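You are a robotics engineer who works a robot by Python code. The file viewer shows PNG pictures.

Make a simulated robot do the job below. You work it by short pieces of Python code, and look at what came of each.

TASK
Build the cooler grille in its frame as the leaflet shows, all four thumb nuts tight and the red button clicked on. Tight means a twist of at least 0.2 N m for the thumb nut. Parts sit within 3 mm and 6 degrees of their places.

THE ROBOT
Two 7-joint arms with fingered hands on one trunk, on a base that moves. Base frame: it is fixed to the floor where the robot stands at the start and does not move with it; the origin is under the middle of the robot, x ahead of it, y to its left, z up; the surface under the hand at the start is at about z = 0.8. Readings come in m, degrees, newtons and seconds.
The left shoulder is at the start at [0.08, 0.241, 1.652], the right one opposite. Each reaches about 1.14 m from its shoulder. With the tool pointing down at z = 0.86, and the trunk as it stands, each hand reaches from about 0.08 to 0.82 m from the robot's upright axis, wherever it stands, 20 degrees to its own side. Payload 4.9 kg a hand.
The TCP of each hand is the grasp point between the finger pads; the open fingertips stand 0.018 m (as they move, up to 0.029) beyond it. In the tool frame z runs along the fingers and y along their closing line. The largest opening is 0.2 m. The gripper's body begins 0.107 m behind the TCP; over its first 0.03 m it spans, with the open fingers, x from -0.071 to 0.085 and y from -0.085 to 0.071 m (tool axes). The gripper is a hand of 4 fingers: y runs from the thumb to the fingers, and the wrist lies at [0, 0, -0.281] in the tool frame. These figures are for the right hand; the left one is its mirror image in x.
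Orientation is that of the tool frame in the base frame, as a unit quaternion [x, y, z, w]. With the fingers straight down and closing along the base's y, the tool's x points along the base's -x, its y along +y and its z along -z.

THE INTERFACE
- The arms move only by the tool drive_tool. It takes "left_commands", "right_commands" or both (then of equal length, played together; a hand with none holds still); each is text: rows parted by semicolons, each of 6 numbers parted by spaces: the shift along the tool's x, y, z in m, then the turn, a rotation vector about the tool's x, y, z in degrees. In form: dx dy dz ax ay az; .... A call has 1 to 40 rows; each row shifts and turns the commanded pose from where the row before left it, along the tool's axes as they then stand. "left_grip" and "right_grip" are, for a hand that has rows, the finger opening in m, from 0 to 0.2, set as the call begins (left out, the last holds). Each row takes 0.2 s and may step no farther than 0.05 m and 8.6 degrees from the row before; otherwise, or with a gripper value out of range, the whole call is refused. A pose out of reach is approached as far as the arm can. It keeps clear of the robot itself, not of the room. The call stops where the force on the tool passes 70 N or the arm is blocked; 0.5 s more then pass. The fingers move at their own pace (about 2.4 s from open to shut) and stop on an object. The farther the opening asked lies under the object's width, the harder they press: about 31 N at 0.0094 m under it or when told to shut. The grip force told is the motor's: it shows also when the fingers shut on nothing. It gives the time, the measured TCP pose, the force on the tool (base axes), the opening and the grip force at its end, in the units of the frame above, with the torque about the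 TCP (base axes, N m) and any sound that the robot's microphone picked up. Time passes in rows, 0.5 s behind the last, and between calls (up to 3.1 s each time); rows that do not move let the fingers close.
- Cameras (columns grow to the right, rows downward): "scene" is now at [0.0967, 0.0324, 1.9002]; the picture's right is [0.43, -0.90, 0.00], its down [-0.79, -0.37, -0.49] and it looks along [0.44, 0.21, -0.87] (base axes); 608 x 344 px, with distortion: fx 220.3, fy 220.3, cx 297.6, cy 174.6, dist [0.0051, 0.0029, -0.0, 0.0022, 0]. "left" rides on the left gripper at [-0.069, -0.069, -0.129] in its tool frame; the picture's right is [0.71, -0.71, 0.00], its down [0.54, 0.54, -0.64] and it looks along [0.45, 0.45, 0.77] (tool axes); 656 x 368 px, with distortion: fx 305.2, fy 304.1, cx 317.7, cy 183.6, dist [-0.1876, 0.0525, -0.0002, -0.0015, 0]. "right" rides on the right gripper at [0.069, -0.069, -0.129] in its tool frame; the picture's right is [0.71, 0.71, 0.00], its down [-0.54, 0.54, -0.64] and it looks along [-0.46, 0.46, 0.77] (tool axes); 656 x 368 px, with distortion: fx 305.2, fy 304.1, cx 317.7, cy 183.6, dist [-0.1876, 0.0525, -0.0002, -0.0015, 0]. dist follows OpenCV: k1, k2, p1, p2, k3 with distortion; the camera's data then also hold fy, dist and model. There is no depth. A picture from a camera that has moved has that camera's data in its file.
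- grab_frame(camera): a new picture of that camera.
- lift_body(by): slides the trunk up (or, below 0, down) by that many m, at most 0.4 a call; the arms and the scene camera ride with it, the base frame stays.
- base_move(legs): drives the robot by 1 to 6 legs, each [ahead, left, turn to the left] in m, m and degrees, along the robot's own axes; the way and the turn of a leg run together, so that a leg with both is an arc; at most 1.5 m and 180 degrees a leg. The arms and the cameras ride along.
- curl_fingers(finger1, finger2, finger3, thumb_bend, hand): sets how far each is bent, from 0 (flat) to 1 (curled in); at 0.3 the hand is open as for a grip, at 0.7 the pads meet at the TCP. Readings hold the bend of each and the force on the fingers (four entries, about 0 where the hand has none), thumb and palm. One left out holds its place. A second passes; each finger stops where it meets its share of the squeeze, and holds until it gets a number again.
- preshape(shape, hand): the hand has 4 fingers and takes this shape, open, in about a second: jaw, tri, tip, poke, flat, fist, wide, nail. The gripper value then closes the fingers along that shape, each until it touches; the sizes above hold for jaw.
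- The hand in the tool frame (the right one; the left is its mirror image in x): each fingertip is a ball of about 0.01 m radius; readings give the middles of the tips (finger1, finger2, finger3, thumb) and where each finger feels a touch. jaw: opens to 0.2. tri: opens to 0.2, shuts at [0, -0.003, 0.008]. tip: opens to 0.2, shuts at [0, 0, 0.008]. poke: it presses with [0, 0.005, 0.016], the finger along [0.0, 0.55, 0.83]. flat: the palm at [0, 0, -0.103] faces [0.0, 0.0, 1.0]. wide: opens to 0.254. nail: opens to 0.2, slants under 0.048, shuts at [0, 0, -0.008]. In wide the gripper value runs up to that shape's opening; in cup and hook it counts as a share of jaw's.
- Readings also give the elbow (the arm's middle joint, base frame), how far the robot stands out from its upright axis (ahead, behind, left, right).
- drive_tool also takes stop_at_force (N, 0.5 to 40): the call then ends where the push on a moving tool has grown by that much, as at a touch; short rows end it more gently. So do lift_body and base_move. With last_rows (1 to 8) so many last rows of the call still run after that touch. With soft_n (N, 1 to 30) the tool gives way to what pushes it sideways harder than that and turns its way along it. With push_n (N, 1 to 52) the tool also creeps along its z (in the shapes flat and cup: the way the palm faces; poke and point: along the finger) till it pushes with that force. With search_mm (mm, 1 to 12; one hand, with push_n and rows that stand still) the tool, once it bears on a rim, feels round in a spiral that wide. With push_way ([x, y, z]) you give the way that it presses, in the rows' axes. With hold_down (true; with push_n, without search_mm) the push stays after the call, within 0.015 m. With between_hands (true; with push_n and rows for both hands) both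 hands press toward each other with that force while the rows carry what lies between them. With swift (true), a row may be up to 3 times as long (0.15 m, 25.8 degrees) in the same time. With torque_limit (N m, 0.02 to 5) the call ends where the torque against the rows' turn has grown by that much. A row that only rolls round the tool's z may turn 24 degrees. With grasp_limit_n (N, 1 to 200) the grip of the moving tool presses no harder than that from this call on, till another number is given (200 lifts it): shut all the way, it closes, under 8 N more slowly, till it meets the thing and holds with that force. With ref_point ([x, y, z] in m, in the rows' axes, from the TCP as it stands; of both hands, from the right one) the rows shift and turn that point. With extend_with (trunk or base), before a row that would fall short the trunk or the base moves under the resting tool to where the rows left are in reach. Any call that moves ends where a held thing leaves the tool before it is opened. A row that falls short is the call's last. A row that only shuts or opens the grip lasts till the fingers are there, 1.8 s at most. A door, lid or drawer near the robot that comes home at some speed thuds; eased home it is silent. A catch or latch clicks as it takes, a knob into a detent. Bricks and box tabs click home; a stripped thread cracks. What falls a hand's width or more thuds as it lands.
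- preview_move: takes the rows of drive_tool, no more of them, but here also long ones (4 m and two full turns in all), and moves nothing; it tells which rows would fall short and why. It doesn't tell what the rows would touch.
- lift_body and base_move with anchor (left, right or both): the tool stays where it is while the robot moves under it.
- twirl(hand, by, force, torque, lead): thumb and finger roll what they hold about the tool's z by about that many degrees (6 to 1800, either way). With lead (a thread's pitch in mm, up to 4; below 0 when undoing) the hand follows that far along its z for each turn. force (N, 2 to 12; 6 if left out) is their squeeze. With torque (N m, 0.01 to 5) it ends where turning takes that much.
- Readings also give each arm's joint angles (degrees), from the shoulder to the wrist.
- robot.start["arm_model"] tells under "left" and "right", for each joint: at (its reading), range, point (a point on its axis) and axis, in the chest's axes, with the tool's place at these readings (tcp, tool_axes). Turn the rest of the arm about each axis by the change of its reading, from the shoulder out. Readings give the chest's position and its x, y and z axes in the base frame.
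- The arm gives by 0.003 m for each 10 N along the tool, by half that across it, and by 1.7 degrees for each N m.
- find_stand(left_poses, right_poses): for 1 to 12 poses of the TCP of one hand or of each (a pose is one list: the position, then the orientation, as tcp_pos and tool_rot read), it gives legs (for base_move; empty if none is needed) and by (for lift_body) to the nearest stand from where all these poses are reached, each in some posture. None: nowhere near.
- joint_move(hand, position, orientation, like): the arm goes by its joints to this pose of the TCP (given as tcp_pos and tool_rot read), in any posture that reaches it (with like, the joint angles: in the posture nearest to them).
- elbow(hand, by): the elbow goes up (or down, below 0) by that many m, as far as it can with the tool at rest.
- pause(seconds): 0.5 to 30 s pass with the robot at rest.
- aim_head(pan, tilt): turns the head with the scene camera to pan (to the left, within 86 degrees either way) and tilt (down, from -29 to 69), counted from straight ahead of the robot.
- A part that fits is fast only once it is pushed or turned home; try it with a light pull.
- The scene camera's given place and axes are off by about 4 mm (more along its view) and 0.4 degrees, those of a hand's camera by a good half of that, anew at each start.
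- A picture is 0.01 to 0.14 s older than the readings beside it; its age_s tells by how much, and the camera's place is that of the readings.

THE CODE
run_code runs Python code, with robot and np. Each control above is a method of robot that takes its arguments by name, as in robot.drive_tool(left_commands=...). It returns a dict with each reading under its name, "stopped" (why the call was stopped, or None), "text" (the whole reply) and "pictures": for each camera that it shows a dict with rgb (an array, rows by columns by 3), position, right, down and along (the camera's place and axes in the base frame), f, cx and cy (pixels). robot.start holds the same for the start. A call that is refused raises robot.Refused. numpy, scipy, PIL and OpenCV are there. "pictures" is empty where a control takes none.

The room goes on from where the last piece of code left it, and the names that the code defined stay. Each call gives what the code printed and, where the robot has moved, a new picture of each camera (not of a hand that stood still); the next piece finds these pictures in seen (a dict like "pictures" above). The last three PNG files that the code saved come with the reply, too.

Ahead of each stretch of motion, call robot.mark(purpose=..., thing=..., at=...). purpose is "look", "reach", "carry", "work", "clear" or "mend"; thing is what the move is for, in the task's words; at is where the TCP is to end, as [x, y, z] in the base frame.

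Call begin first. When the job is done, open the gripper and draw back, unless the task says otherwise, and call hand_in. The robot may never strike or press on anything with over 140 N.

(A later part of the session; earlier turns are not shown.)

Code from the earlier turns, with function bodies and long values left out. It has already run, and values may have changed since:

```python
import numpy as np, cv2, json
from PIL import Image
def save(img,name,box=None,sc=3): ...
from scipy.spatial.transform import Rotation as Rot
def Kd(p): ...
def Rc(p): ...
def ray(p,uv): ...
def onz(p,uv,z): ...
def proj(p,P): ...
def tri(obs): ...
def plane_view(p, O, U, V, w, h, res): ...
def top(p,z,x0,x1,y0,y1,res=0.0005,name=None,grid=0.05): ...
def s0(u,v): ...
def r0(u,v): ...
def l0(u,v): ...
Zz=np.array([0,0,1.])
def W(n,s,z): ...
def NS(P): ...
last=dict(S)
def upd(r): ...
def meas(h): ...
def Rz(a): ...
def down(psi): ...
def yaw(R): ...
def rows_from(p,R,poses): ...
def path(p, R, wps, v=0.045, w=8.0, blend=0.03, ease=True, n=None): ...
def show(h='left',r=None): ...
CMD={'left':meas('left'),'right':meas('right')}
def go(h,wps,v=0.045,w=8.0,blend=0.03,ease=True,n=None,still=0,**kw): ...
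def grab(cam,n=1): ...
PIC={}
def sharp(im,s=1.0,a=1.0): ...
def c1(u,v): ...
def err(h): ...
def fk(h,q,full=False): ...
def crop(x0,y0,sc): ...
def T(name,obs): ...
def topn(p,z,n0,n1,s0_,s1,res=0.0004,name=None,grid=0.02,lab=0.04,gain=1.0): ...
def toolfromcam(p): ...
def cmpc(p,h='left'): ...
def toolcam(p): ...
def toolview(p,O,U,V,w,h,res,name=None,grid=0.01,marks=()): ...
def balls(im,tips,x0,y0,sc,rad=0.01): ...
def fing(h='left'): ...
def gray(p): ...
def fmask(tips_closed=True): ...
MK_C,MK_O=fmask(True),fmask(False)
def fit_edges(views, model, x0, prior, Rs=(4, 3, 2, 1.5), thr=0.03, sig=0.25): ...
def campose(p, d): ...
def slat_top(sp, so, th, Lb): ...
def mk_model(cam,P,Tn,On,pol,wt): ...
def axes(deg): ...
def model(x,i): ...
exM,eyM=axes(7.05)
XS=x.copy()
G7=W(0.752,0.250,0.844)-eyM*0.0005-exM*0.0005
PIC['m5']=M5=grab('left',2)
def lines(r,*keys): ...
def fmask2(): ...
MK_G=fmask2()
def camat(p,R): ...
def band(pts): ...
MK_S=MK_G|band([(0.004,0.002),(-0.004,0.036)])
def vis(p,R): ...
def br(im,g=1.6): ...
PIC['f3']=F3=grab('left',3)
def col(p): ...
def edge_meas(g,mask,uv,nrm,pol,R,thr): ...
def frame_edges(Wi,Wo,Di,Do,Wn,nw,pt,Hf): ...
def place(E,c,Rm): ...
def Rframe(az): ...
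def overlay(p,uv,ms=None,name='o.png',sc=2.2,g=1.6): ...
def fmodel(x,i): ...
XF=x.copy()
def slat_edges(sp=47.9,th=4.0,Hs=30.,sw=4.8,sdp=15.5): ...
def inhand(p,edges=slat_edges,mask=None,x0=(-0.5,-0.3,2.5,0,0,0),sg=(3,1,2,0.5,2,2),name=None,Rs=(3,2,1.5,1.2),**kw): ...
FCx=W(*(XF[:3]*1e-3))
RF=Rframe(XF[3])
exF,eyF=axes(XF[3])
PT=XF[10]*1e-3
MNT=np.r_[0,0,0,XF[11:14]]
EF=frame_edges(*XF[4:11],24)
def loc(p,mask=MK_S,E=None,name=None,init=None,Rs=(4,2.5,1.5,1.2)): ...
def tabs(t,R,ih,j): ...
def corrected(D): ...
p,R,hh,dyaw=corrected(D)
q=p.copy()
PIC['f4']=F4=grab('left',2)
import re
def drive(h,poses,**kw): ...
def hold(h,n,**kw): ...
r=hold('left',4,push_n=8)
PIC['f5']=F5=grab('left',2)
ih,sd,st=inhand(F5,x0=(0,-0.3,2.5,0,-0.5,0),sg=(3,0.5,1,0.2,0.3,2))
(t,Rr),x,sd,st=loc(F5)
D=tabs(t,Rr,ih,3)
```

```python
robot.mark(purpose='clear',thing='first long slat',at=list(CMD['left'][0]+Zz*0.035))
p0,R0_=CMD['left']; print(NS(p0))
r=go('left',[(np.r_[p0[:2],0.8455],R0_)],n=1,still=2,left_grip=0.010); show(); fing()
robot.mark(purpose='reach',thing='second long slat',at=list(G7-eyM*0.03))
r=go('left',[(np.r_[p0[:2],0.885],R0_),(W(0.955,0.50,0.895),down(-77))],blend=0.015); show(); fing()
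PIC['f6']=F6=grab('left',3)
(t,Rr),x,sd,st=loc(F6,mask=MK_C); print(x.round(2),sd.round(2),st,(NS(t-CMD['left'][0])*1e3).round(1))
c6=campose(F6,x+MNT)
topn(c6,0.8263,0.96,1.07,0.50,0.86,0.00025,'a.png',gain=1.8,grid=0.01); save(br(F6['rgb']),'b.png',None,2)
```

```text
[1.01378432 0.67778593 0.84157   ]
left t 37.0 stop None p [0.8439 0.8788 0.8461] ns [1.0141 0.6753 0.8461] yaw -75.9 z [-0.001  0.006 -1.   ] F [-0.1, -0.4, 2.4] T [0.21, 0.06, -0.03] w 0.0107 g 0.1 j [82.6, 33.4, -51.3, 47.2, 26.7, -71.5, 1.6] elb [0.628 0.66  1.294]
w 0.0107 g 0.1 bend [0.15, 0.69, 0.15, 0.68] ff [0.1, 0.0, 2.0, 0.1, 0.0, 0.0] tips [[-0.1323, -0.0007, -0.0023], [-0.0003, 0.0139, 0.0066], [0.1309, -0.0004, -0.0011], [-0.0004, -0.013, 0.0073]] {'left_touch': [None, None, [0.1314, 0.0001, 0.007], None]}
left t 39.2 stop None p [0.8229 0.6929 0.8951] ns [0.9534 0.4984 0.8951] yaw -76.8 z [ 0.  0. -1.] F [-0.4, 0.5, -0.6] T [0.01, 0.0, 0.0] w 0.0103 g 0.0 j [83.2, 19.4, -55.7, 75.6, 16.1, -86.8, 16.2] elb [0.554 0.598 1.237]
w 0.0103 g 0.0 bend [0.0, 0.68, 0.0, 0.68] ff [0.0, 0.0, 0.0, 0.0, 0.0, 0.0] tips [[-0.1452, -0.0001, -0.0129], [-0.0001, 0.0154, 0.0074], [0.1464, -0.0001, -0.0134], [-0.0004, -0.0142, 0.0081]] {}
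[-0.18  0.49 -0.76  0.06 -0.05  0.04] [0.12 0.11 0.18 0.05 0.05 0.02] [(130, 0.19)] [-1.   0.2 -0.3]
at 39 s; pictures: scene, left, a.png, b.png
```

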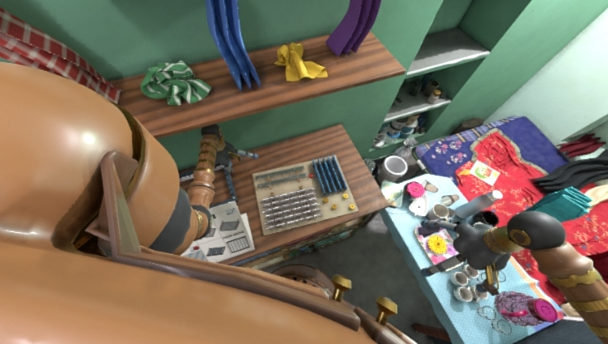

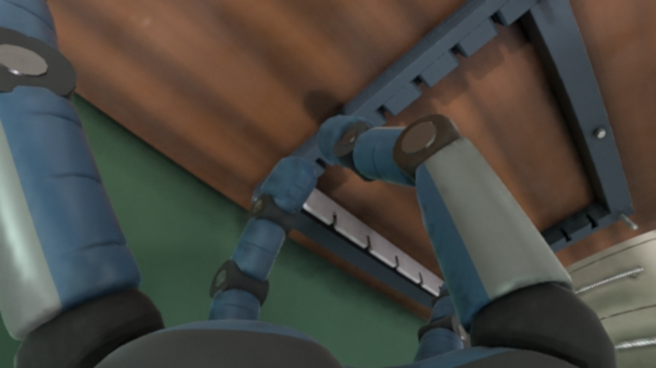

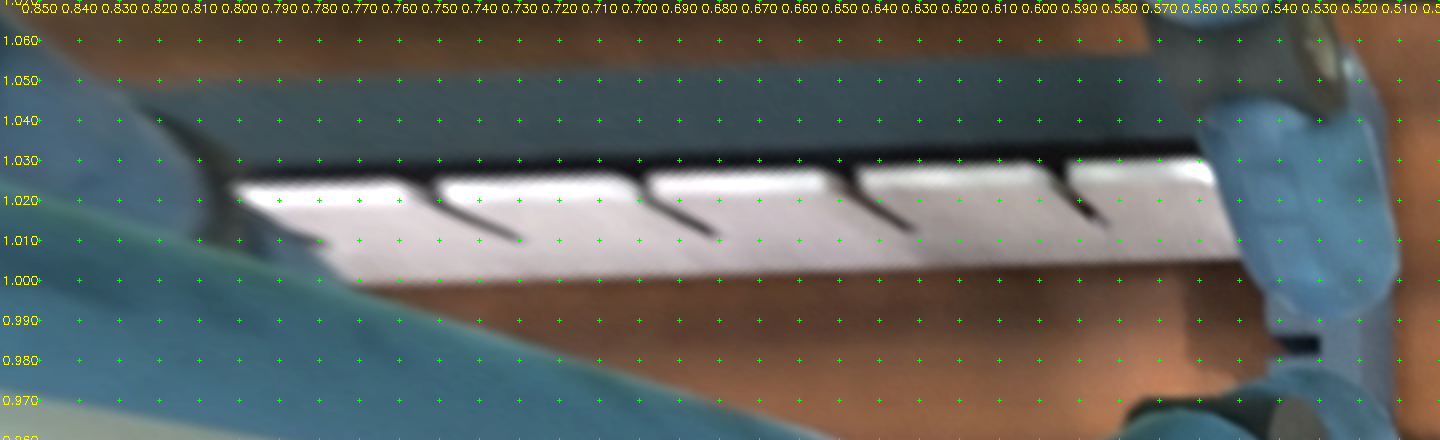

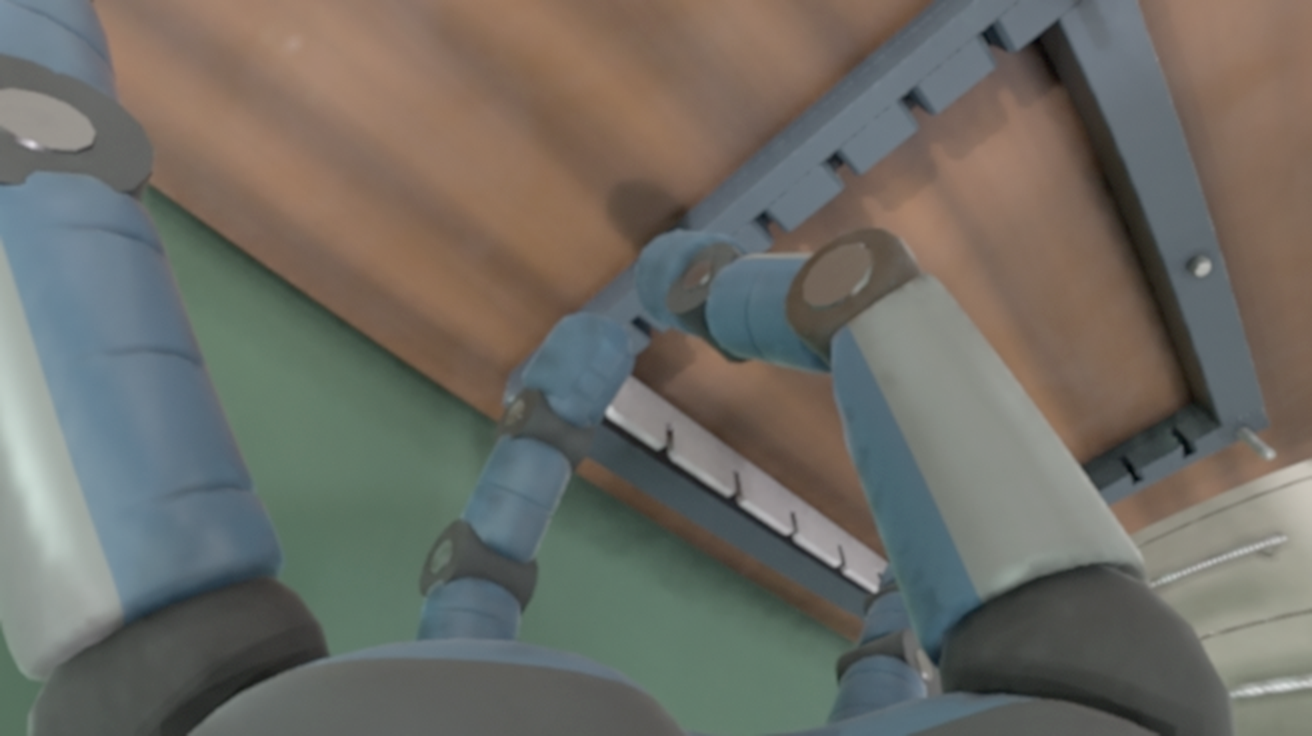

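```python
exM,eyM=axes(XS[5]); PSI_M=XS[5]-90
def rackc(k): return W(0.7513,0.250,0)+(exM*XS[6+k]+eyM*(XS[13+k]-30*k)+Zz*XS[4])*1e-3
def loc_rack(p,ks):
    E=slat_top(*XS[:4]); P=np.concatenate([rackc(k)+(exM*E[:,:1]+eyM*E[:,1:2])*1e-3 for k in ks]); E=np.tile(E,(len(ks),1))
    M=np.array([0,0,0,0.05,0.33,0.14])
    def m(x,i): return mk_model(campose(p,x+M),P,exM*E[:,2:3]+eyM*E[:,3:4],exM*E[:,4:5]+eyM*E[:,5:6],-np.ones(len(E)),E[:,6])
    x,sd,st,ms=fit_edges([(col(p),MK_C)],m,np.zeros(6),lambda x:x/np.array([1,1,.7,.1,.1,.12]),Rs=(4,2.5,1.5,1.2),thr=0.02,sig=0.3)
    return toolfromcam(campose(p,x+M)),x,sd,st
GREL=np.array([-2.4,-0.5,0.7])*1e-3
def pick_long(k,via=()):
    Rm=down(PSI_M); g=rackc(k)-Rm@GREL
    robot.mark(purpose='reach',thing='long slat %d'%(k+1),at=list(g))
    r=go('left',list(via)+[(g+eyM*0.002+Zz*0.05,Rm),(g+eyM*0.002+Zz*0.026,Rm)],blend=0.03)
    assert not r['stopped'],r['stopped']
    pic=grab('left',2); (t,R),x,sd,st=loc_rack(pic,range(k,7)); e=t-CMD['left'][0]; dy=yaw(R)-yaw(CMD['left'][1])
    print('rack fit',x.round(2),st,'true-cmd',(NS(e)*1e3).round(1),round(dy,2))
    assert np.linalg.norm(e)<0.004 and st[0][0]>20
    g=g-e*[1,1,0.7]
    r=go('left',[(g+eyM*0.002+Zz*0.016,Rm),(g+eyM*0.002,Rm)],v=0.006,blend=0.004,ease=False,stop_at_force=3)
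    if r['stopped']: show(); fing(); raise Exception(r['stopped'])
    r=go('left',[(g,Rm)],n=2,still=3,left_grip=0.0); show(); fing()
    return g
def carry_long(g,j,k):
    Rm=down(PSI_M); Rf=down(XF[3]-90); tg=(FCx+eyF*j*PT)*[1,1,0]+Zz*0.870+eyF*0.0015
    robot.mark(purpose='carry',thing='long slat %d'%(k+1),at=list(tg-Zz*0.025))
    gn=NS(g)
    via=W(max(0.80,gn[0]+0.03),0.31,0.905) 
    r=go('left',[(g+Zz*0.028,Rm),(g+Zz*0.06+eyM*0.01,Rm),(via,Rm),(tg-exF*0.14+Zz*0.032,Rf),(tg-exF*0.01+Zz*0.026,Rf),(tg,Rf)],v=0.04,blend=0.03,still=0)
    assert not r['stopped'],r['stopped']
    show(); fing()
def measure_long(j,name=None):
    pic=grab('left',3)
    ih,sd,st=inhand(pic,x0=(0,-0.3,2.,0,0,0),sg=(3,0.5,1,0.2,0.3,2)); print('in hand',ih.round(2),st)
    (t,R),x,sd,st=loc(pic,name=name,E=EFj(j)); print('frame fit',x.round(2),st,'true-cmd',(NS(t-CMD['left'][0])*1e3).round(1)); D=tabs(t,R,ih,j); print(D.round(2).tolist())
    return D,pic
def EFj(j):
    # leave out edges that the slats already placed can hide
    E=EF.copy(); hid=(E[:,1]>j*PT*1e3+12)&(np.abs(E[:,0])<150)&(E[:,1]<125)
    return E[~hid]
g=pick_long(1); carry_long(g,2,1); D,pic=measure_long(2,'a.png')
```

```text
rack fit [-0.22  0.77  1.26  0.08  0.05  0.08] [(184, 0.16)] true-cmd [-0.   0.4  1.3] 0.39
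left t 44.9 stop None p [0.6495 0.4027 0.8432] ns [0.7213 0.2526 0.8432] yaw -82.8 z [ 0.004  0.002 -1.   ] F [0.1, 0.6, 0.4] T [0.01, -0.02, 0.01] w 0.0011 g 30.7 j [82.9, -12.0, -63.7, 88.7, -10.9, -83.1, 21.7] elb [0.36  0.446 1.212]
w 0.0011 g 30.7 bend [0.14, 0.71, 0.14, 0.71] ff [4.0, 27.1, 3.1, 0.0, 26.5, 0.0] tips [[-0.1324, -0.0001, -0.0037], [-0.0004, 0.0093, 0.0068], [0.1329, 0.0003, -0.0025], [0.0008, -0.0071, 0.0075]] {'left_touch': [[-0.1275, 0.0, 0.0032], [-0.0012, 0.0032, 0.007], [0.1313, 0.0001, 0.0037], [-0.0011, -0.001, 0.0069]]}
left t 49.5 stop None p [0.8115 0.8742 0.87  ] ns [0.9815 0.6778 0.87  ] yaw -76.1 z [ 0.002 -0.001 -1.   ] F [0.1, 0.1, -0.4] T [0.0, -0.03, 0.03] w 0.0012 g 31.2 j [92.6, 28.0, -56.0, 61.4, 23.6, -78.7, 2.1] elb [0.577 0.667 1.27 ]
w 0.0012 g 31.2 bend [0.19, 0.72, 0.21, 0.72] ff [0.0, 0.1, 0.0, 0.1, 0.0, 0.0] tips [[-0.1273, 0.0004, 0.0003], [-0.0003, 0.0053, 0.0038], [0.1239, -0.0004, 0.0031], [0.0004, -0.0054, 0.0053]] {}
in hand [-0.   -0.49  3.77 -0.13  0.17 -0.23] [(37, 0.12)]
frame fit [ 0.89  0.57 -1.17  0.36 -0.06  0.09] [(74, 0.29)] true-cmd [-0.8 -0.2 -0.1]
[[0.02, 1.01, 8.96], [0.01, -0.37, 10.84]]
at 50 s; pictures: scene, left, a.png
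```

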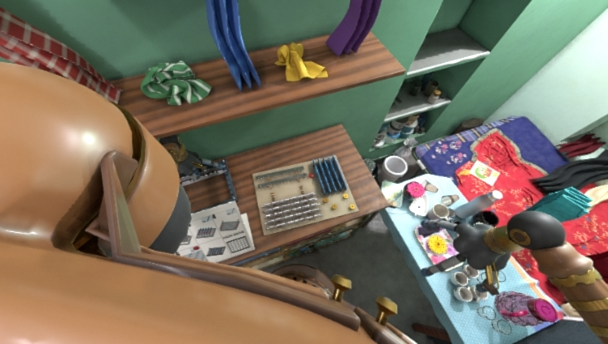

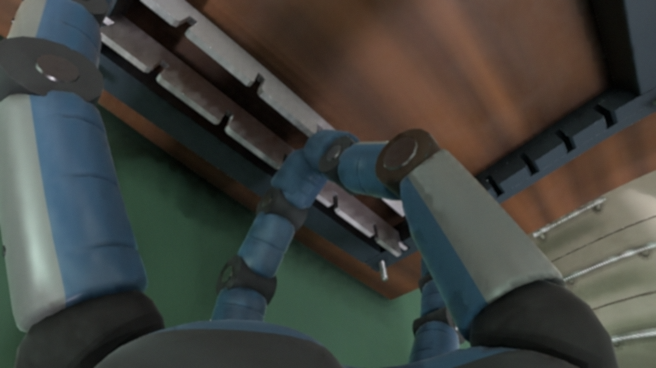

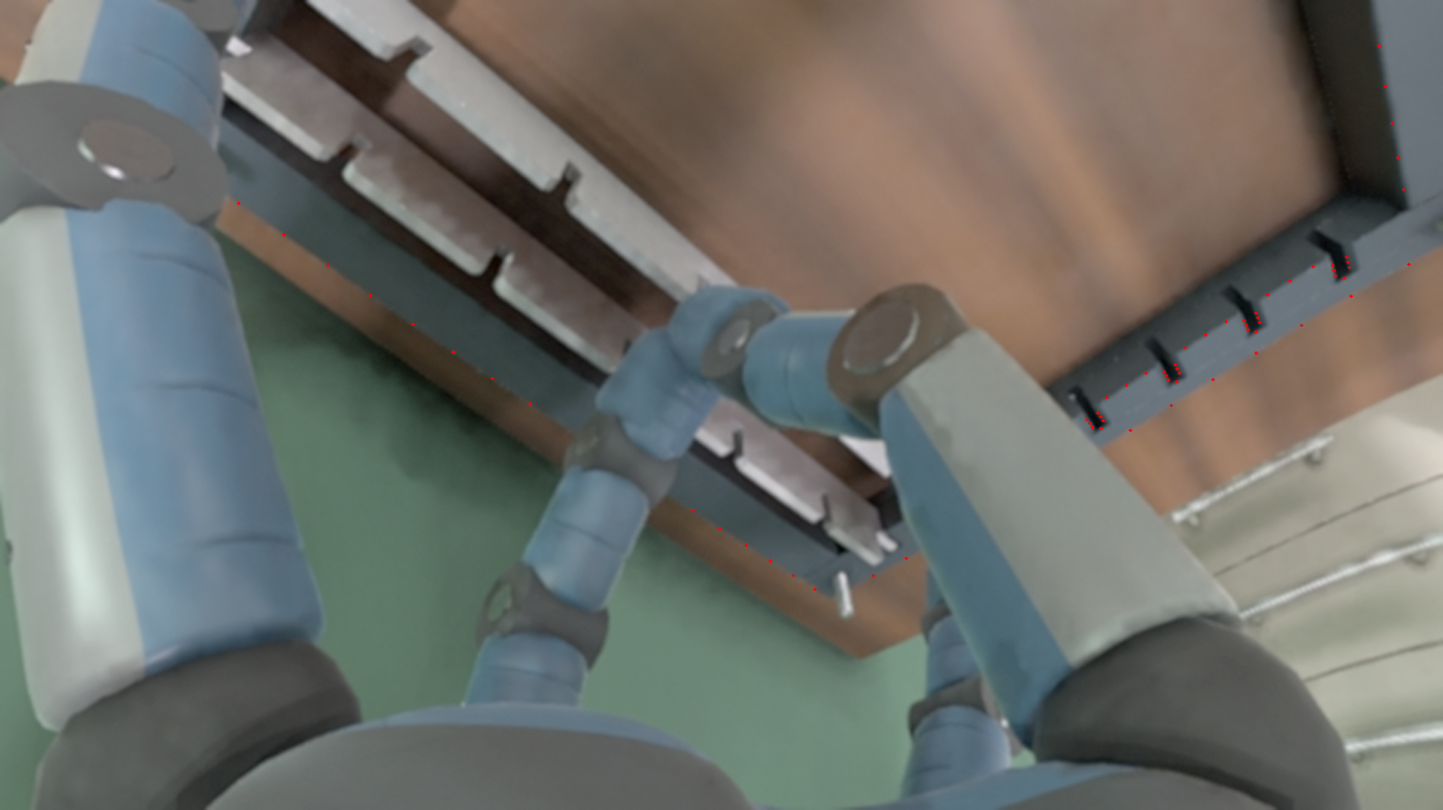

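```python
print('\n'.join(l for l in last['text'].split('\n') if not l.startswith('right')))
PIC['g1']=G1=grab('left',3)
(t,R),x,sd,st=loc(G1,E=EFj(1)); cg=campose(G1,x+MNT); print(x.round(2))
def frameview(c,z,x0,x1,y0,y1,res=0.00025,name=None,g=1.5,marks=True):
    im=br(plane_view(c,FCx+exF*x1+eyF*y1+Zz*z,-exF,-eyF,x1-x0,y1-y0,res),g).copy()
    if marks:
        for j in range(-3,4):
            for xx in (-0.1478,-0.096,-0.048,0,0.048,0.096,0.1478):
                cv2.drawMarker(im,(int(round((x1-xx)/res-.5)),int(round((y1-j*PT)/res-.5))),(0,255,0),cv2.MARKER_CROSS,7,1)
    if name: Image.fromarray(im).save(name)
    return im
a=frameview(cg,0.0175,-0.17,0.17,0.03,0.13); b=frameview(cg,0.0,-0.17,0.17,0.03,0.13)
Image.fromarray(np.vstack([a,b])).save('a.png')
save(br(G1['rgb'],1.3),'b.png',(80,0,440,290),3.6)
```

```text
time_s: 49.5
left_tcp_pos: [0.8115, 0.8742, 0.87]
left_tool_rot: [0.616, 0.787, 0.0, 0.001]
left_ft_force: [0.1, 0.1, -0.4]
left_torque: [0.0, -0.03, 0.03]
left_width: 0.0012
left_grip_force: 31.2
left_shape: tip
left_bend: [0.19, 0.72, 0.21, 0.72]
left_finger forces: [0.0, 0.1, 0.0, 0.1, 0.0, 0.0]
left_fingertips: [[-0.1273, 0.0004, 0.0003], [-0.0003, 0.0053, 0.0038], [0.1239, -0.0004, 0.0031], [0.0004, -0.0054, 0.0053]]
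left_joint angles: [92.6, 28.0, -56.0, 61.4, 23.6, -78.7, 2.1]
left_elbow: [0.4192, 0.7759, 1.2698]
left joints allow a turn about the tool's z of: [200.0, -180.0]
trunk travel left (down, up): [-0.67, 0.17]
robot x, y, heading: [0.0776, 0.4385, -32.9]
stands out: [0.523, 0.3, 0.865, 0.722]
chest position: [0.0798, 0.4363, 1.6528]
chest axes: [[0.8396, -0.5432, -0.0021], [0.5432, 0.8396, -0.0004], [0.002, -0.0008, 1.0]]
head pan, tilt: [25.3, 60.4]
[ 0.86  0.47 -1.07  0.38 -0.08  0.08]
at 50 s; pictures: a.png, b.png
```

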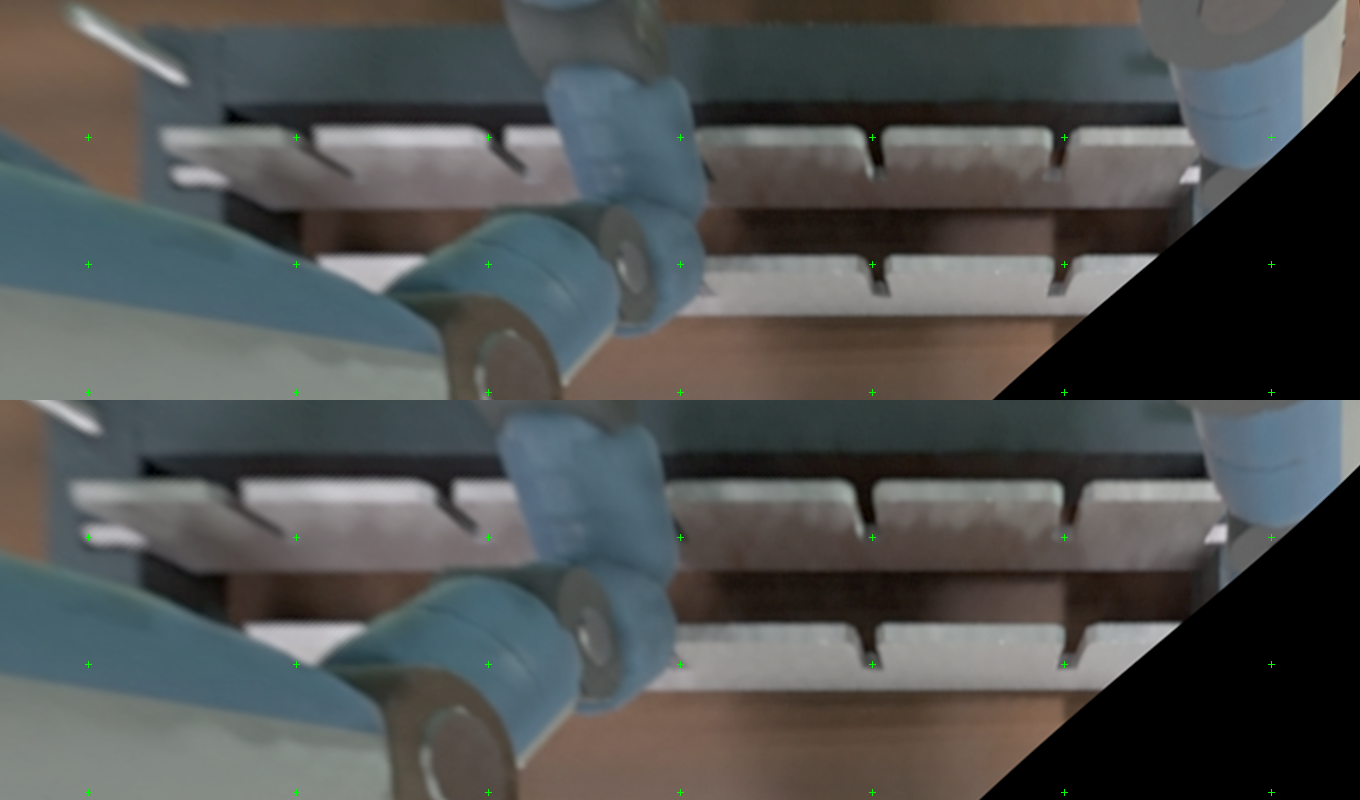

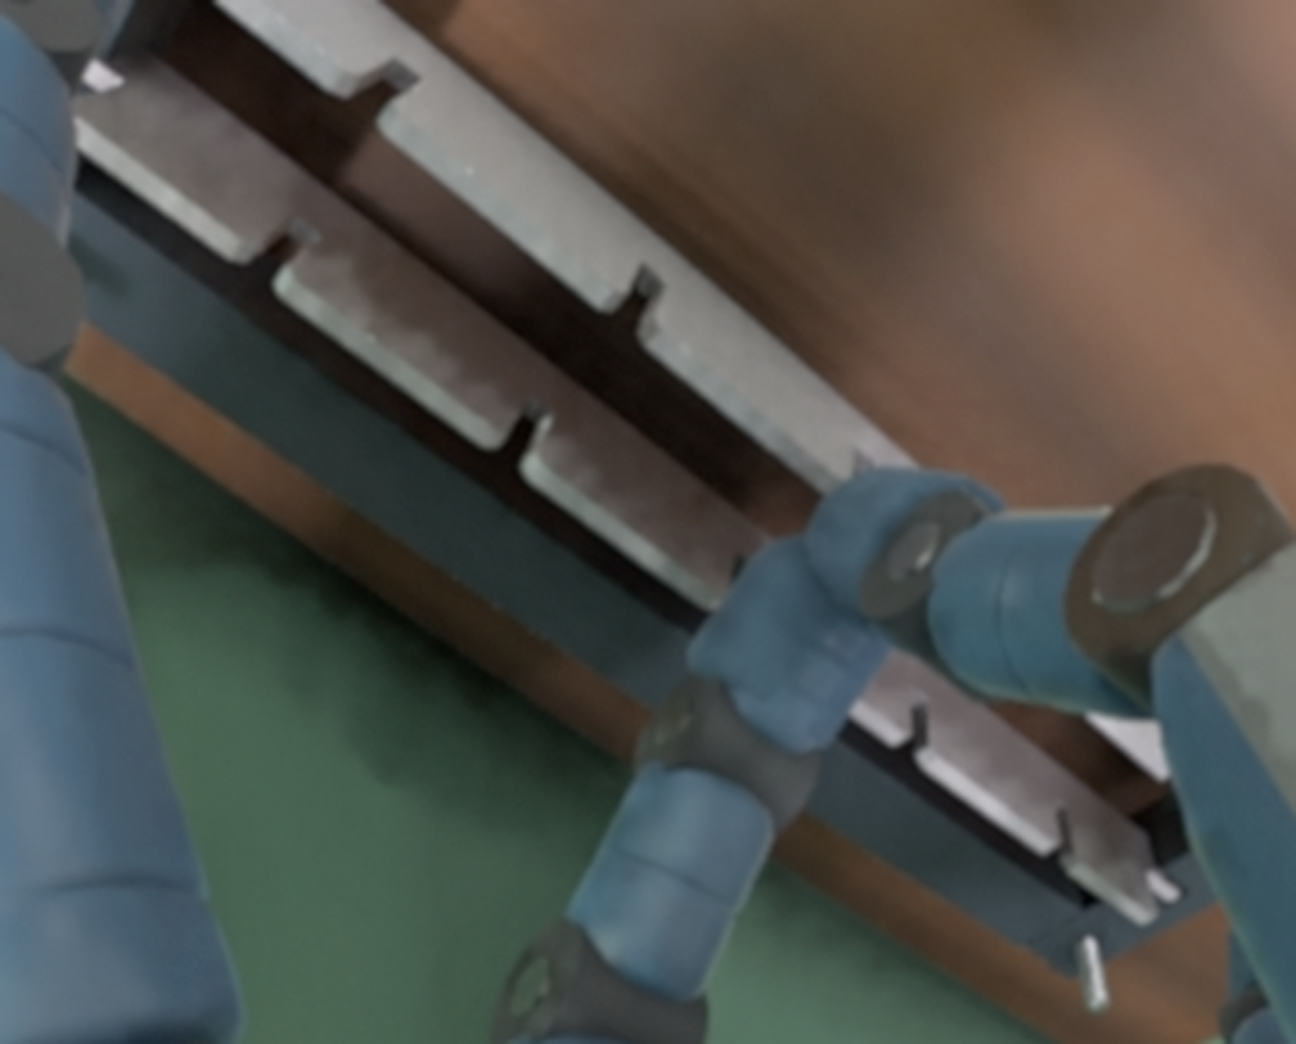

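```python
GREL=np.array([-2.0,-0.5,-1.3])*1e-3
def back_via(g):
    p,R=CMD['left']; pn=NS(p)
    return [(np.r_[p[:2],0.888],R),(W(max(pn[0]-0.02,0.84),0.47,0.90),down(-79))]
def pick_long(k,via=(),**kw):
    Rm=down(PSI_M); g=rackc(k)-Rm@GREL
    robot.mark(purpose='reach',thing='long slat %d'%(k+1),at=list(g))
    r=go('left',list(via)+[(g+eyM*0.002+Zz*0.05,Rm),(g+eyM*0.002+Zz*0.028,Rm)],blend=0.03,**kw)
    assert not r['stopped'],r['stopped']
    assert abs(last['left_width']-0.010)<0.0015 and last['left_grip_force']<2,(last['left_width'],last['left_grip_force'])
    pic=grab('left',2); (t,R),x,sd,st=loc_rack(pic,range(k,7)); e=t-CMD['left'][0]; dy=yaw(R)-yaw(CMD['left'][1])
    print('rack fit',x.round(2),st,'true-cmd',(NS(e)*1e3).round(1),round(dy,2))
    assert np.linalg.norm(e)<0.004 and st[0][0]>20
    g=g-e*[1,1,0.7]
    r=go('left',[(g+eyM*0.002+Zz*0.018,Rm),(g+eyM*0.002+Zz*0.001,Rm),(g+eyM*0.001,Rm)],v=0.006,blend=0.002,ease=False,stop_at_force=3)
    show(); fing()
    if r['stopped']: raise Exception(r['stopped'])
    return g+eyM*0.001
g=pick_long(2,back_via(None),left_grip=0.010)
r=upd(robot.curl_fingers(finger1=0,finger3=0,finger2=0.76,thumb_bend=0.76,hand='left')); show(); fing(); print(r['left_shape'])
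pic=grab('left',2); ih,sd,st=inhand(pic,x0=(0,-0.3,0,0,0,0),sg=(3,1,2,0.2,0.3,2),name='a.png'); print('in hand',ih.round(2),st)
```

```text
rack fit [-1.11  2.36  2.4   0.05 -0.    0.03] [(159, 0.13)] true-cmd [-0.8 -0.1  0.4] 0.41
left t 55.1 stop None p [0.6214 0.4003 0.8405] ns [0.6933 0.2563 0.8405] yaw -82.7 z [ 0.002 -0.001 -1.   ] F [-0.6, 0.6, 0.7] T [0.02, 0.02, 0.01] w 0.0107 g 0.1 j [81.2, -17.7, -57.6, 91.3, -14.9, -81.8, 17.6] elb [0.326 0.427 1.222]
w 0.0107 g 0.1 bend [0.0, 0.68, 0.0, 0.68] ff [0.0, 0.0, 0.0, 0.0, 0.0, 0.1] tips [[-0.146, -0.0003, -0.0137], [-0.0002, 0.0144, 0.0084], [0.1461, 0.0, -0.0126], [0.0005, -0.0149, 0.008]] {}
left t 56.1 stop None p [0.6197 0.3999 0.8412] ns [0.6916 0.2563 0.8412] yaw -82.7 z [-0.001 -0.002 -1.   ] F [-2.6, 0.6, 0.6] T [-0.04, 0.01, -0.01] w 0.1377 g 15.6 j [81.1, -17.8, -57.6, 91.4, -14.9, -81.8, 17.5] elb [0.324 0.424 1.222]
w 0.1377 g 15.6 bend [0.0, 0.69, 0.1, 0.72] ff [0.0, 14.4, 0.1, 0.0, 17.8, 0.0] tips [[-0.1518, -0.0004, -0.0182], [0.0, 0.0123, 0.0068], [0.1393, -0.0002, -0.0096], [0.0002, -0.0042, 0.0055]] {'left_touch': [None, [-0.0001, 0.0066, 0.0053], None, [-0.0011, 0.0018, 0.0063]]}
fingers
in hand [-1.03  0.22  1.42 -0.19 -0.35  0.46] [(65, 0.12)]
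at 56 s; pictures: scene, left, a.png
```

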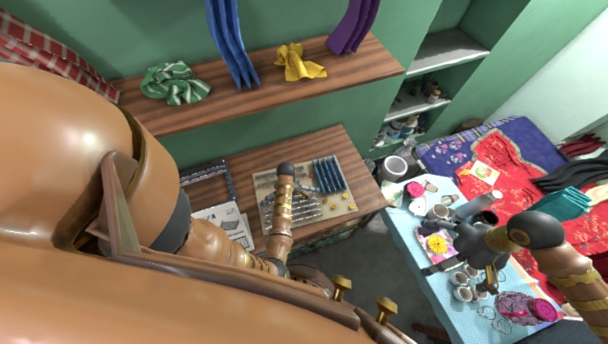

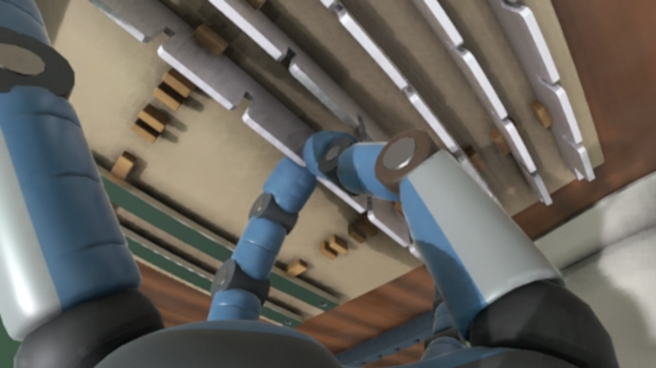

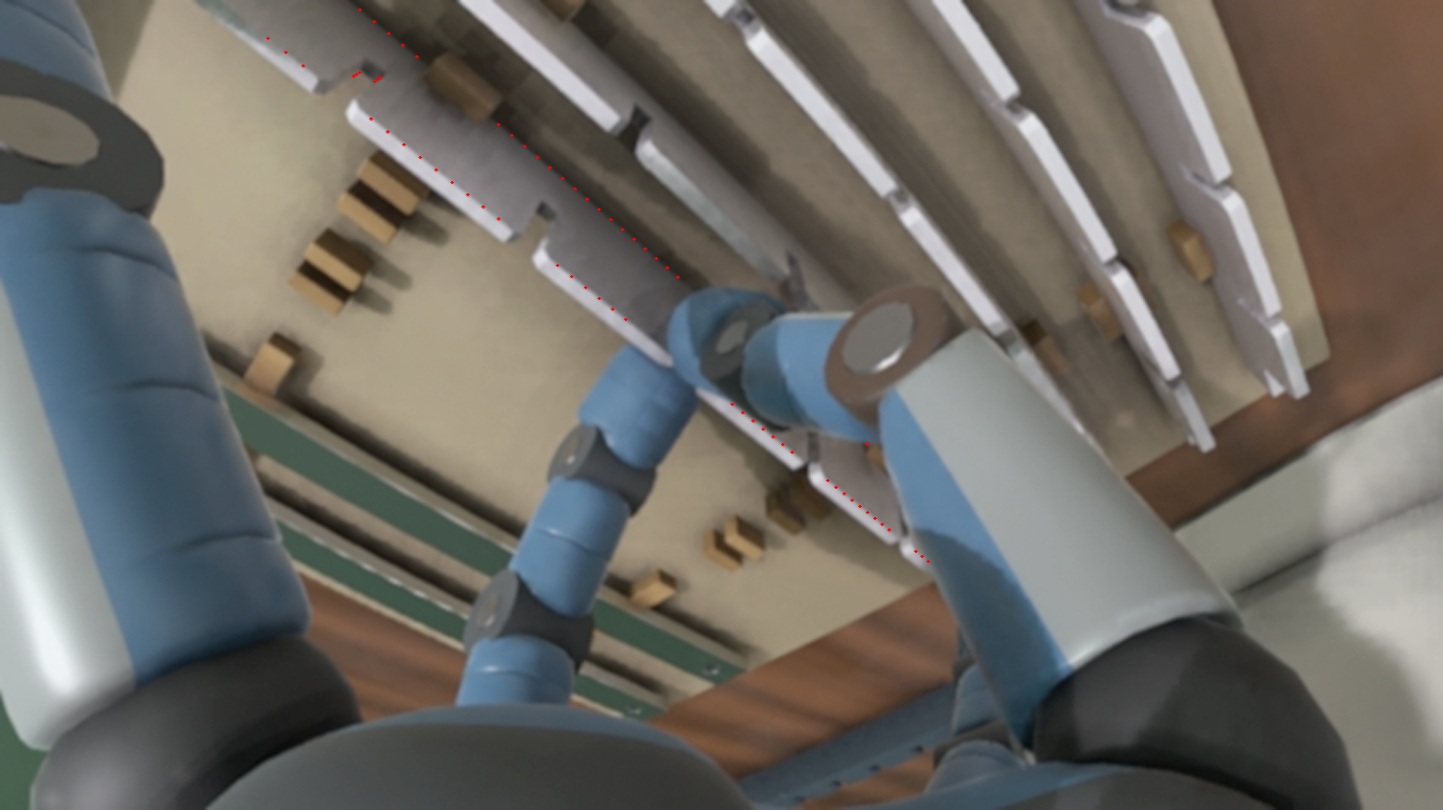

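```python
robot.mark(purpose='carry',thing='long slat 3',at=list((FCx+eyF*PT)*[1,1,0]+Zz*0.844))
Rm=down(PSI_M); g=g-eyM*0.003
r=go('left',[(g+Zz*0.001,Rm),(g+Zz*0.025,Rm)],v=0.008,blend=0.002,still=2); show(); fing(); lines(r,'mean')
def pinch_y(): t=last['left_fingertips']; return 500*(t[1][1]+t[3][1])
pic=grab('left',2); ih,sd,st=inhand(pic,x0=(0,pinch_y()-0.8,0,0,0,0),sg=(3,1,2,2,0.5,2),name='a.png',Rs=(4,3,2,1.5,1.2)); print('in hand',ih.round(2),st)
```

```text
left t 57.6 stop None p [0.6169 0.4    0.8653] ns [0.6889 0.257  0.8653] yaw -82.7 z [ 0.002 -0.001 -1.   ] F [-0.1, 0.6, -0.4] T [-0.03, 0.02, 0.02] w 0.1377 g 15.5 j [80.6, -19.5, -56.8, 95.8, -16.1, -84.8, 16.2] elb [0.314 0.419 1.222]
w 0.1377 g 15.5 bend [0.0, 0.69, 0.1, 0.72] ff [0.0, 15.3, 0.0, 0.1, 15.5, 0.1] tips [[-0.1518, -0.0004, -0.0182], [0.0, 0.0123, 0.0068], [0.1393, -0.0002, -0.0096], [0.0002, -0.0042, 0.0055]] {'left_touch': [None, [-0.0012, 0.0073, 0.0066], None, [-0.001, 0.0036, 0.0065]]}
['left_mean force: [0.03, 0.3, -0.59]']
in hand [-1.48  4.51  0.8   7.97  0.47  0.41] [(82, 0.15)]
at 58 s; pictures: scene, left, a.png
```

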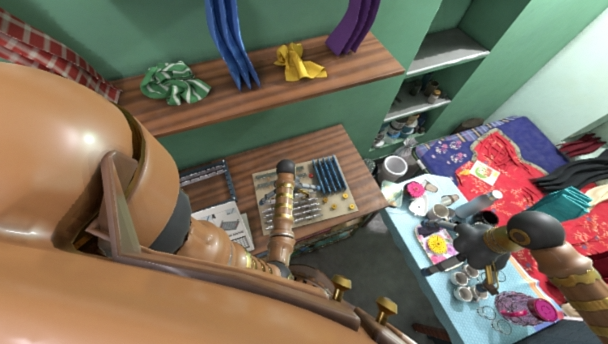

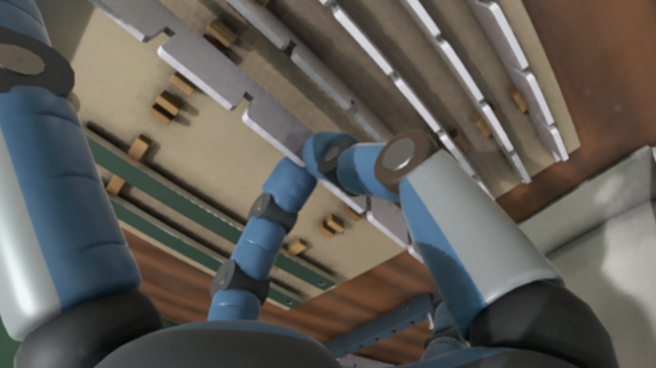

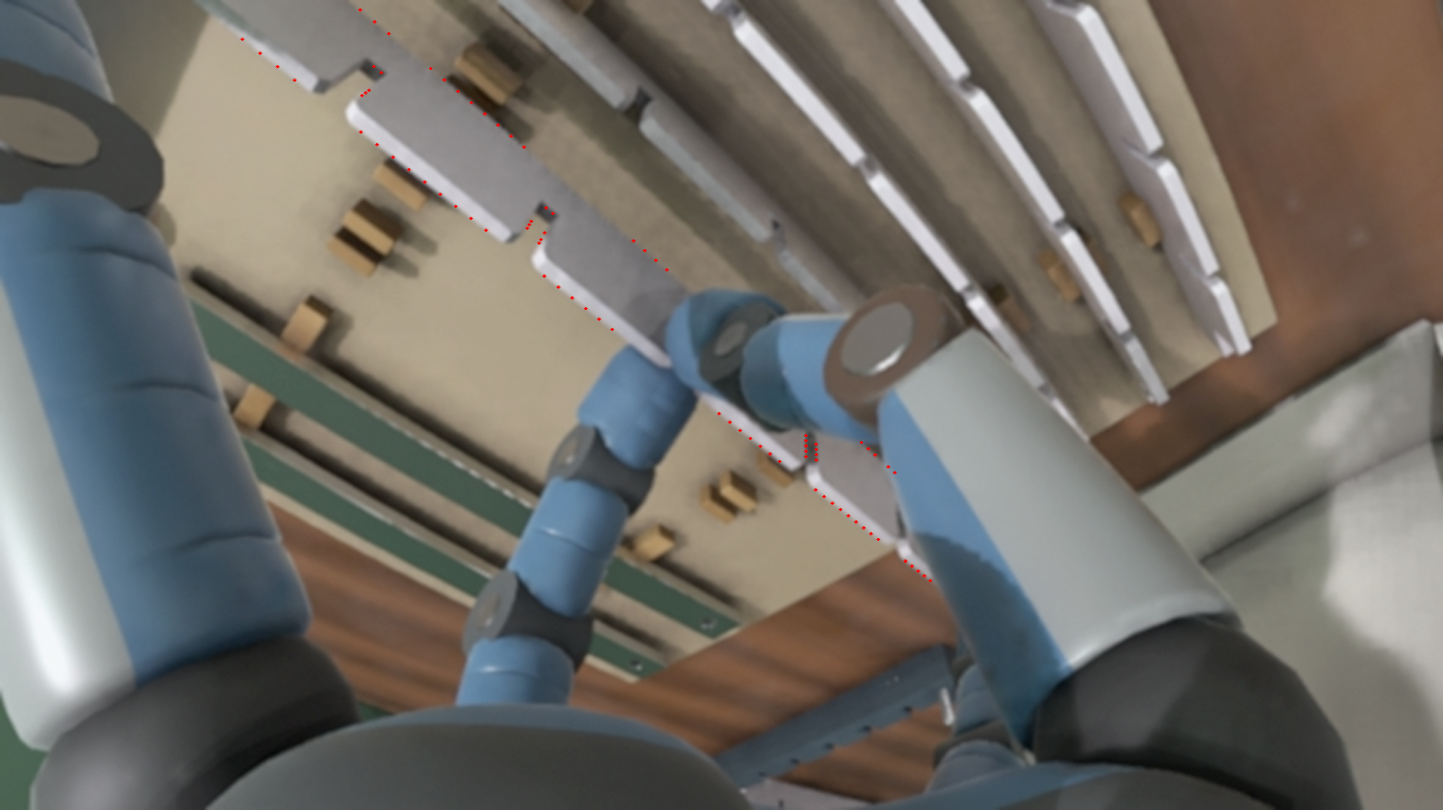

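```python
def tool_for(Pw,Rw,ih,pt=np.zeros(3),rollonly=True):
    # tool pose that puts the held part's point pt (own axes) at Pw with the part's axes Rw
    Q=Rot.from_rotvec([ih[3],0,0] if rollonly else ih[3:6],degrees=True).as_matrix(); R=Rw@Q.T
    return Pw-R@(ih[:3]*1e-3+Q@pt),R
def carry_long(g,j,ih,lift=True):
    Rm=down(PSI_M); tg,Rf=tool_for(FCx+eyF*(j*PT+0.0008)+exF*(-0.0003)+Zz*0.012,down(XF[3]-90),ih,np.array([0,0,0.030]))
    gn=NS(g); via=W(max(0.80,gn[0]+0.03),0.31,0.905)
    r=go('left',([(g+Zz*0.028,Rm)] if lift else [])+[(g+Zz*0.062+eyM*0.005,Rm),(via,Rm),(tg-exF*0.14+Zz*0.03,Rf),(tg-exF*0.01+Zz*0.024,Rf),(tg,Rf)],v=0.04,blend=0.03)
    show(); fing()
    assert not r['stopped'],r['stopped']
    assert min(last['left_finger forces'][1],last['left_finger forces'][4])>5,'lost'
def measure_long(j,ih0,name=None):
    pic=grab('left',3)
    ih,sd,st=inhand(pic,x0=(ih0[0],ih0[1],ih0[2],ih0[3],0,0),sg=(3,0.7,1,1,0.3,2)); print('in hand',ih.round(2),st)
    (t,R),x,sd,st=loc(pic,name=name,E=EFj(j)); print('frame fit',x.round(2),st,'true-cmd',(NS(t-CMD['left'][0])*1e3).round(1)); D=tabs(t,R,ih,j); print(D.round(2).tolist())
    return D,ih
carry_long(g,1,ih,lift=False); D,ih=measure_long(1,ih,'a.png')
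```

```text
left t 61.5 stop None p [0.7748 0.8649 0.8688] ns [0.9436 0.6767 0.8688] yaw -76.0 z [ 0.128  0.034 -0.991] F [-0.1, 0.3, -0.8] T [0.01, 0.02, 0.0] w 0.1377 g 15.5 j [88.3, 12.0, -32.4, 75.2, 7.9, -77.8, -10.3] elb [0.506 0.594 1.223]
w 0.1377 g 15.5 bend [0.0, 0.69, 0.1, 0.72] ff [0.1, 15.8, 0.1, 0.0, 15.6, 0.0] tips [[-0.1518, -0.0004, -0.0182], [0.0, 0.0123, 0.0068], [0.1393, -0.0002, -0.0096], [-0.0002, -0.0031, 0.0046]] {'left_touch': [None, [-0.0008, 0.0065, 0.0061], None, [-0.0006, 0.0039, 0.0055]]}
in hand [-1.96  4.21 -0.43  8.63 -0.06  0.99] [(98, 0.1)]
frame fit [ 1.37 -0.95 -1.59  0.04  0.15  0.13] [(67, 0.39)] true-cmd [1.6 0.7 0.5]
[[-0.01, -0.96, 13.13], [-0.05, 3.57, 14.1]]
at 61 s; pictures: scene, left, a.png
```

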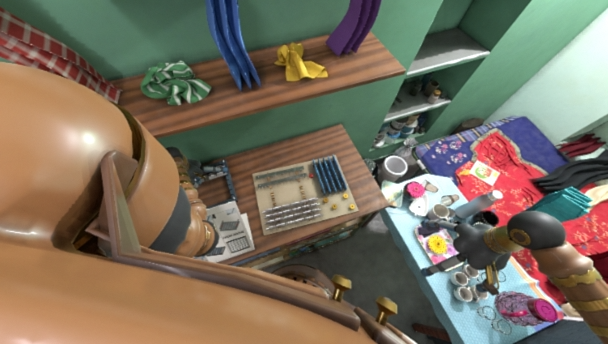

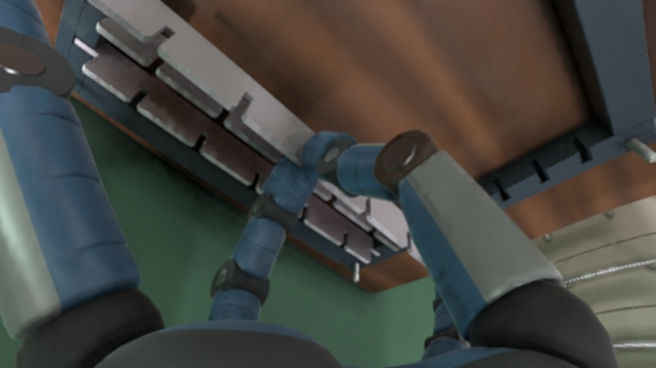

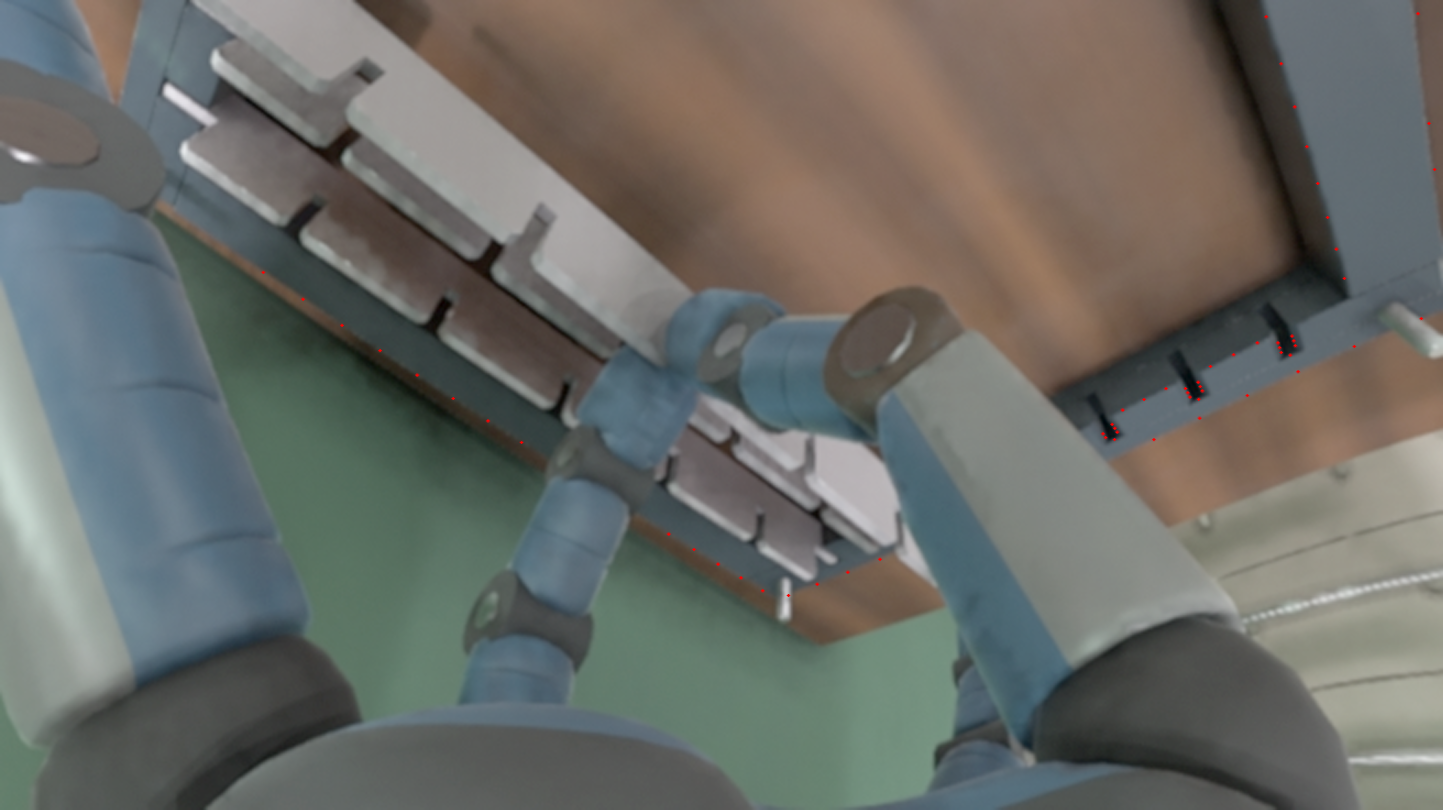

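```python
def slat_edges(sp=47.9,th=4.0,Hs=30.,sw=5.0,sdp=15.5):
    E=[]
    for a in np.arange(-125,126,4.0):
        if np.min(np.abs(a-np.arange(-2,3)*sp))>6: E.append((a,th/2,0,1,0,0,0,1,0,0,0.7))
        E.append((a,-th/2,Hs,1,0,0,0,-1,0,0,0.6))
    for j in (-2,-1):
        for z in (5,6.5,8):
            if j==-1:
                E.append((j*sp-sw/2,-th/2,z+1,0,0,1,1,0,0,0,1)); E.append((j*sp+sw/2,th/2,z+6,0,0,1,1,0,0,0,1))
            else:
                E.append((j*sp-sw/2,th/2,z+6,0,0,1,1,0,0,0,1)); E.append((j*sp+sw/2,-th/2,z+1,0,0,1,1,0,0,0,1))
        for d in (-1,1): E.append((j*sp+d,-th/2,sdp,1,0,0,0,0,1,1,0.5))
    for j in (1,2):
        for z in (6,8,10,12): E.append((j*sp-sw/2,-th/2,z,0,0,1,1,0,0,-1,1)); E.append((j*sp+sw/2,-th/2,z,0,0,1,1,0,0,1,1))
    return np.array(E,float)
def fmask3():
    m=np.zeros((368,656),np.uint8)
    for q in [[(0,0),(52,0),(62,40),(80,70),(76,105),(142,280),(166,320),(166,368),(0,368)],[(0,368),(100,345),(160,318),(260,316),(330,335),(345,368)],
              [(205,322),(208,270),(245,200),(260,180),(283,153),(305,152),(322,183),(315,205),(302,235),(275,290),(268,322)],
              [(299,150),(306,134),(325,127),(352,130),(385,139),(410,126),(432,132),(442,148),(570,278),(620,330),(622,368),(415,368),(428,330),(426,268),(399,203),(350,197),(315,180)]]:
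        cv2.fillPoly(m,[np.array(q,np.int32)],1)
    m[:3]=1;m[-3:]=1;m[:,:3]=1;m[:,-3:]=1
    return m>0
pic=grab('left',3)
for q,mk,i0 in ((M5,MK_G,(0,-0.5,2,0,0,0)),(F3,MK_G,(0,-0.5,2,0,0,0)),(F5,MK_G,(0,-0.5,2,0,0,0)),(pic,fmask3(),(-1.5,4.3,0,8,0,0.8))):
    x,sd,st=inhand(q,edges=slat_edges,mask=mk,x0=i0,sg=(3,1,2,2,2,2),name='a.png' if q is pic else None); print(x.round(2),sd.round(2),st)
(t,R),x,sd,st=loc(pic,E=EFj(1)); cg=campose(pic,x+MNT)
a=frameview(cg,0.0175,-0.17,0.17,0.0,0.13); b=frameview(cg,0.0135,-0.17,0.17,0.0,0.13)
Image.fromarray(np.vstack([a,b])).save('b.png')
```

```text
[ 0.58 -1.1   1.04 -1.4  -0.71  0.3 ] [0.09 0.1  0.2  0.17 0.19 0.09] [(78, 0.1)]
[ 0.58 -0.79  1.87 -0.04 -1.16  0.16] [0.06 0.1  0.2  0.15 0.17 0.08] [(85, 0.07)]
[ 0.67 -0.71  1.65  0.63 -0.88 -0.04] [0.08 0.1  0.19 0.16 0.19 0.09] [(84, 0.06)]
[-1.8   4.2  -0.47  8.55 -0.26  1.13] [0.09 0.09 0.16 0.18 0.14 0.08] [(102, 0.13)]
at 61 s; pictures: a.png, b.png
```

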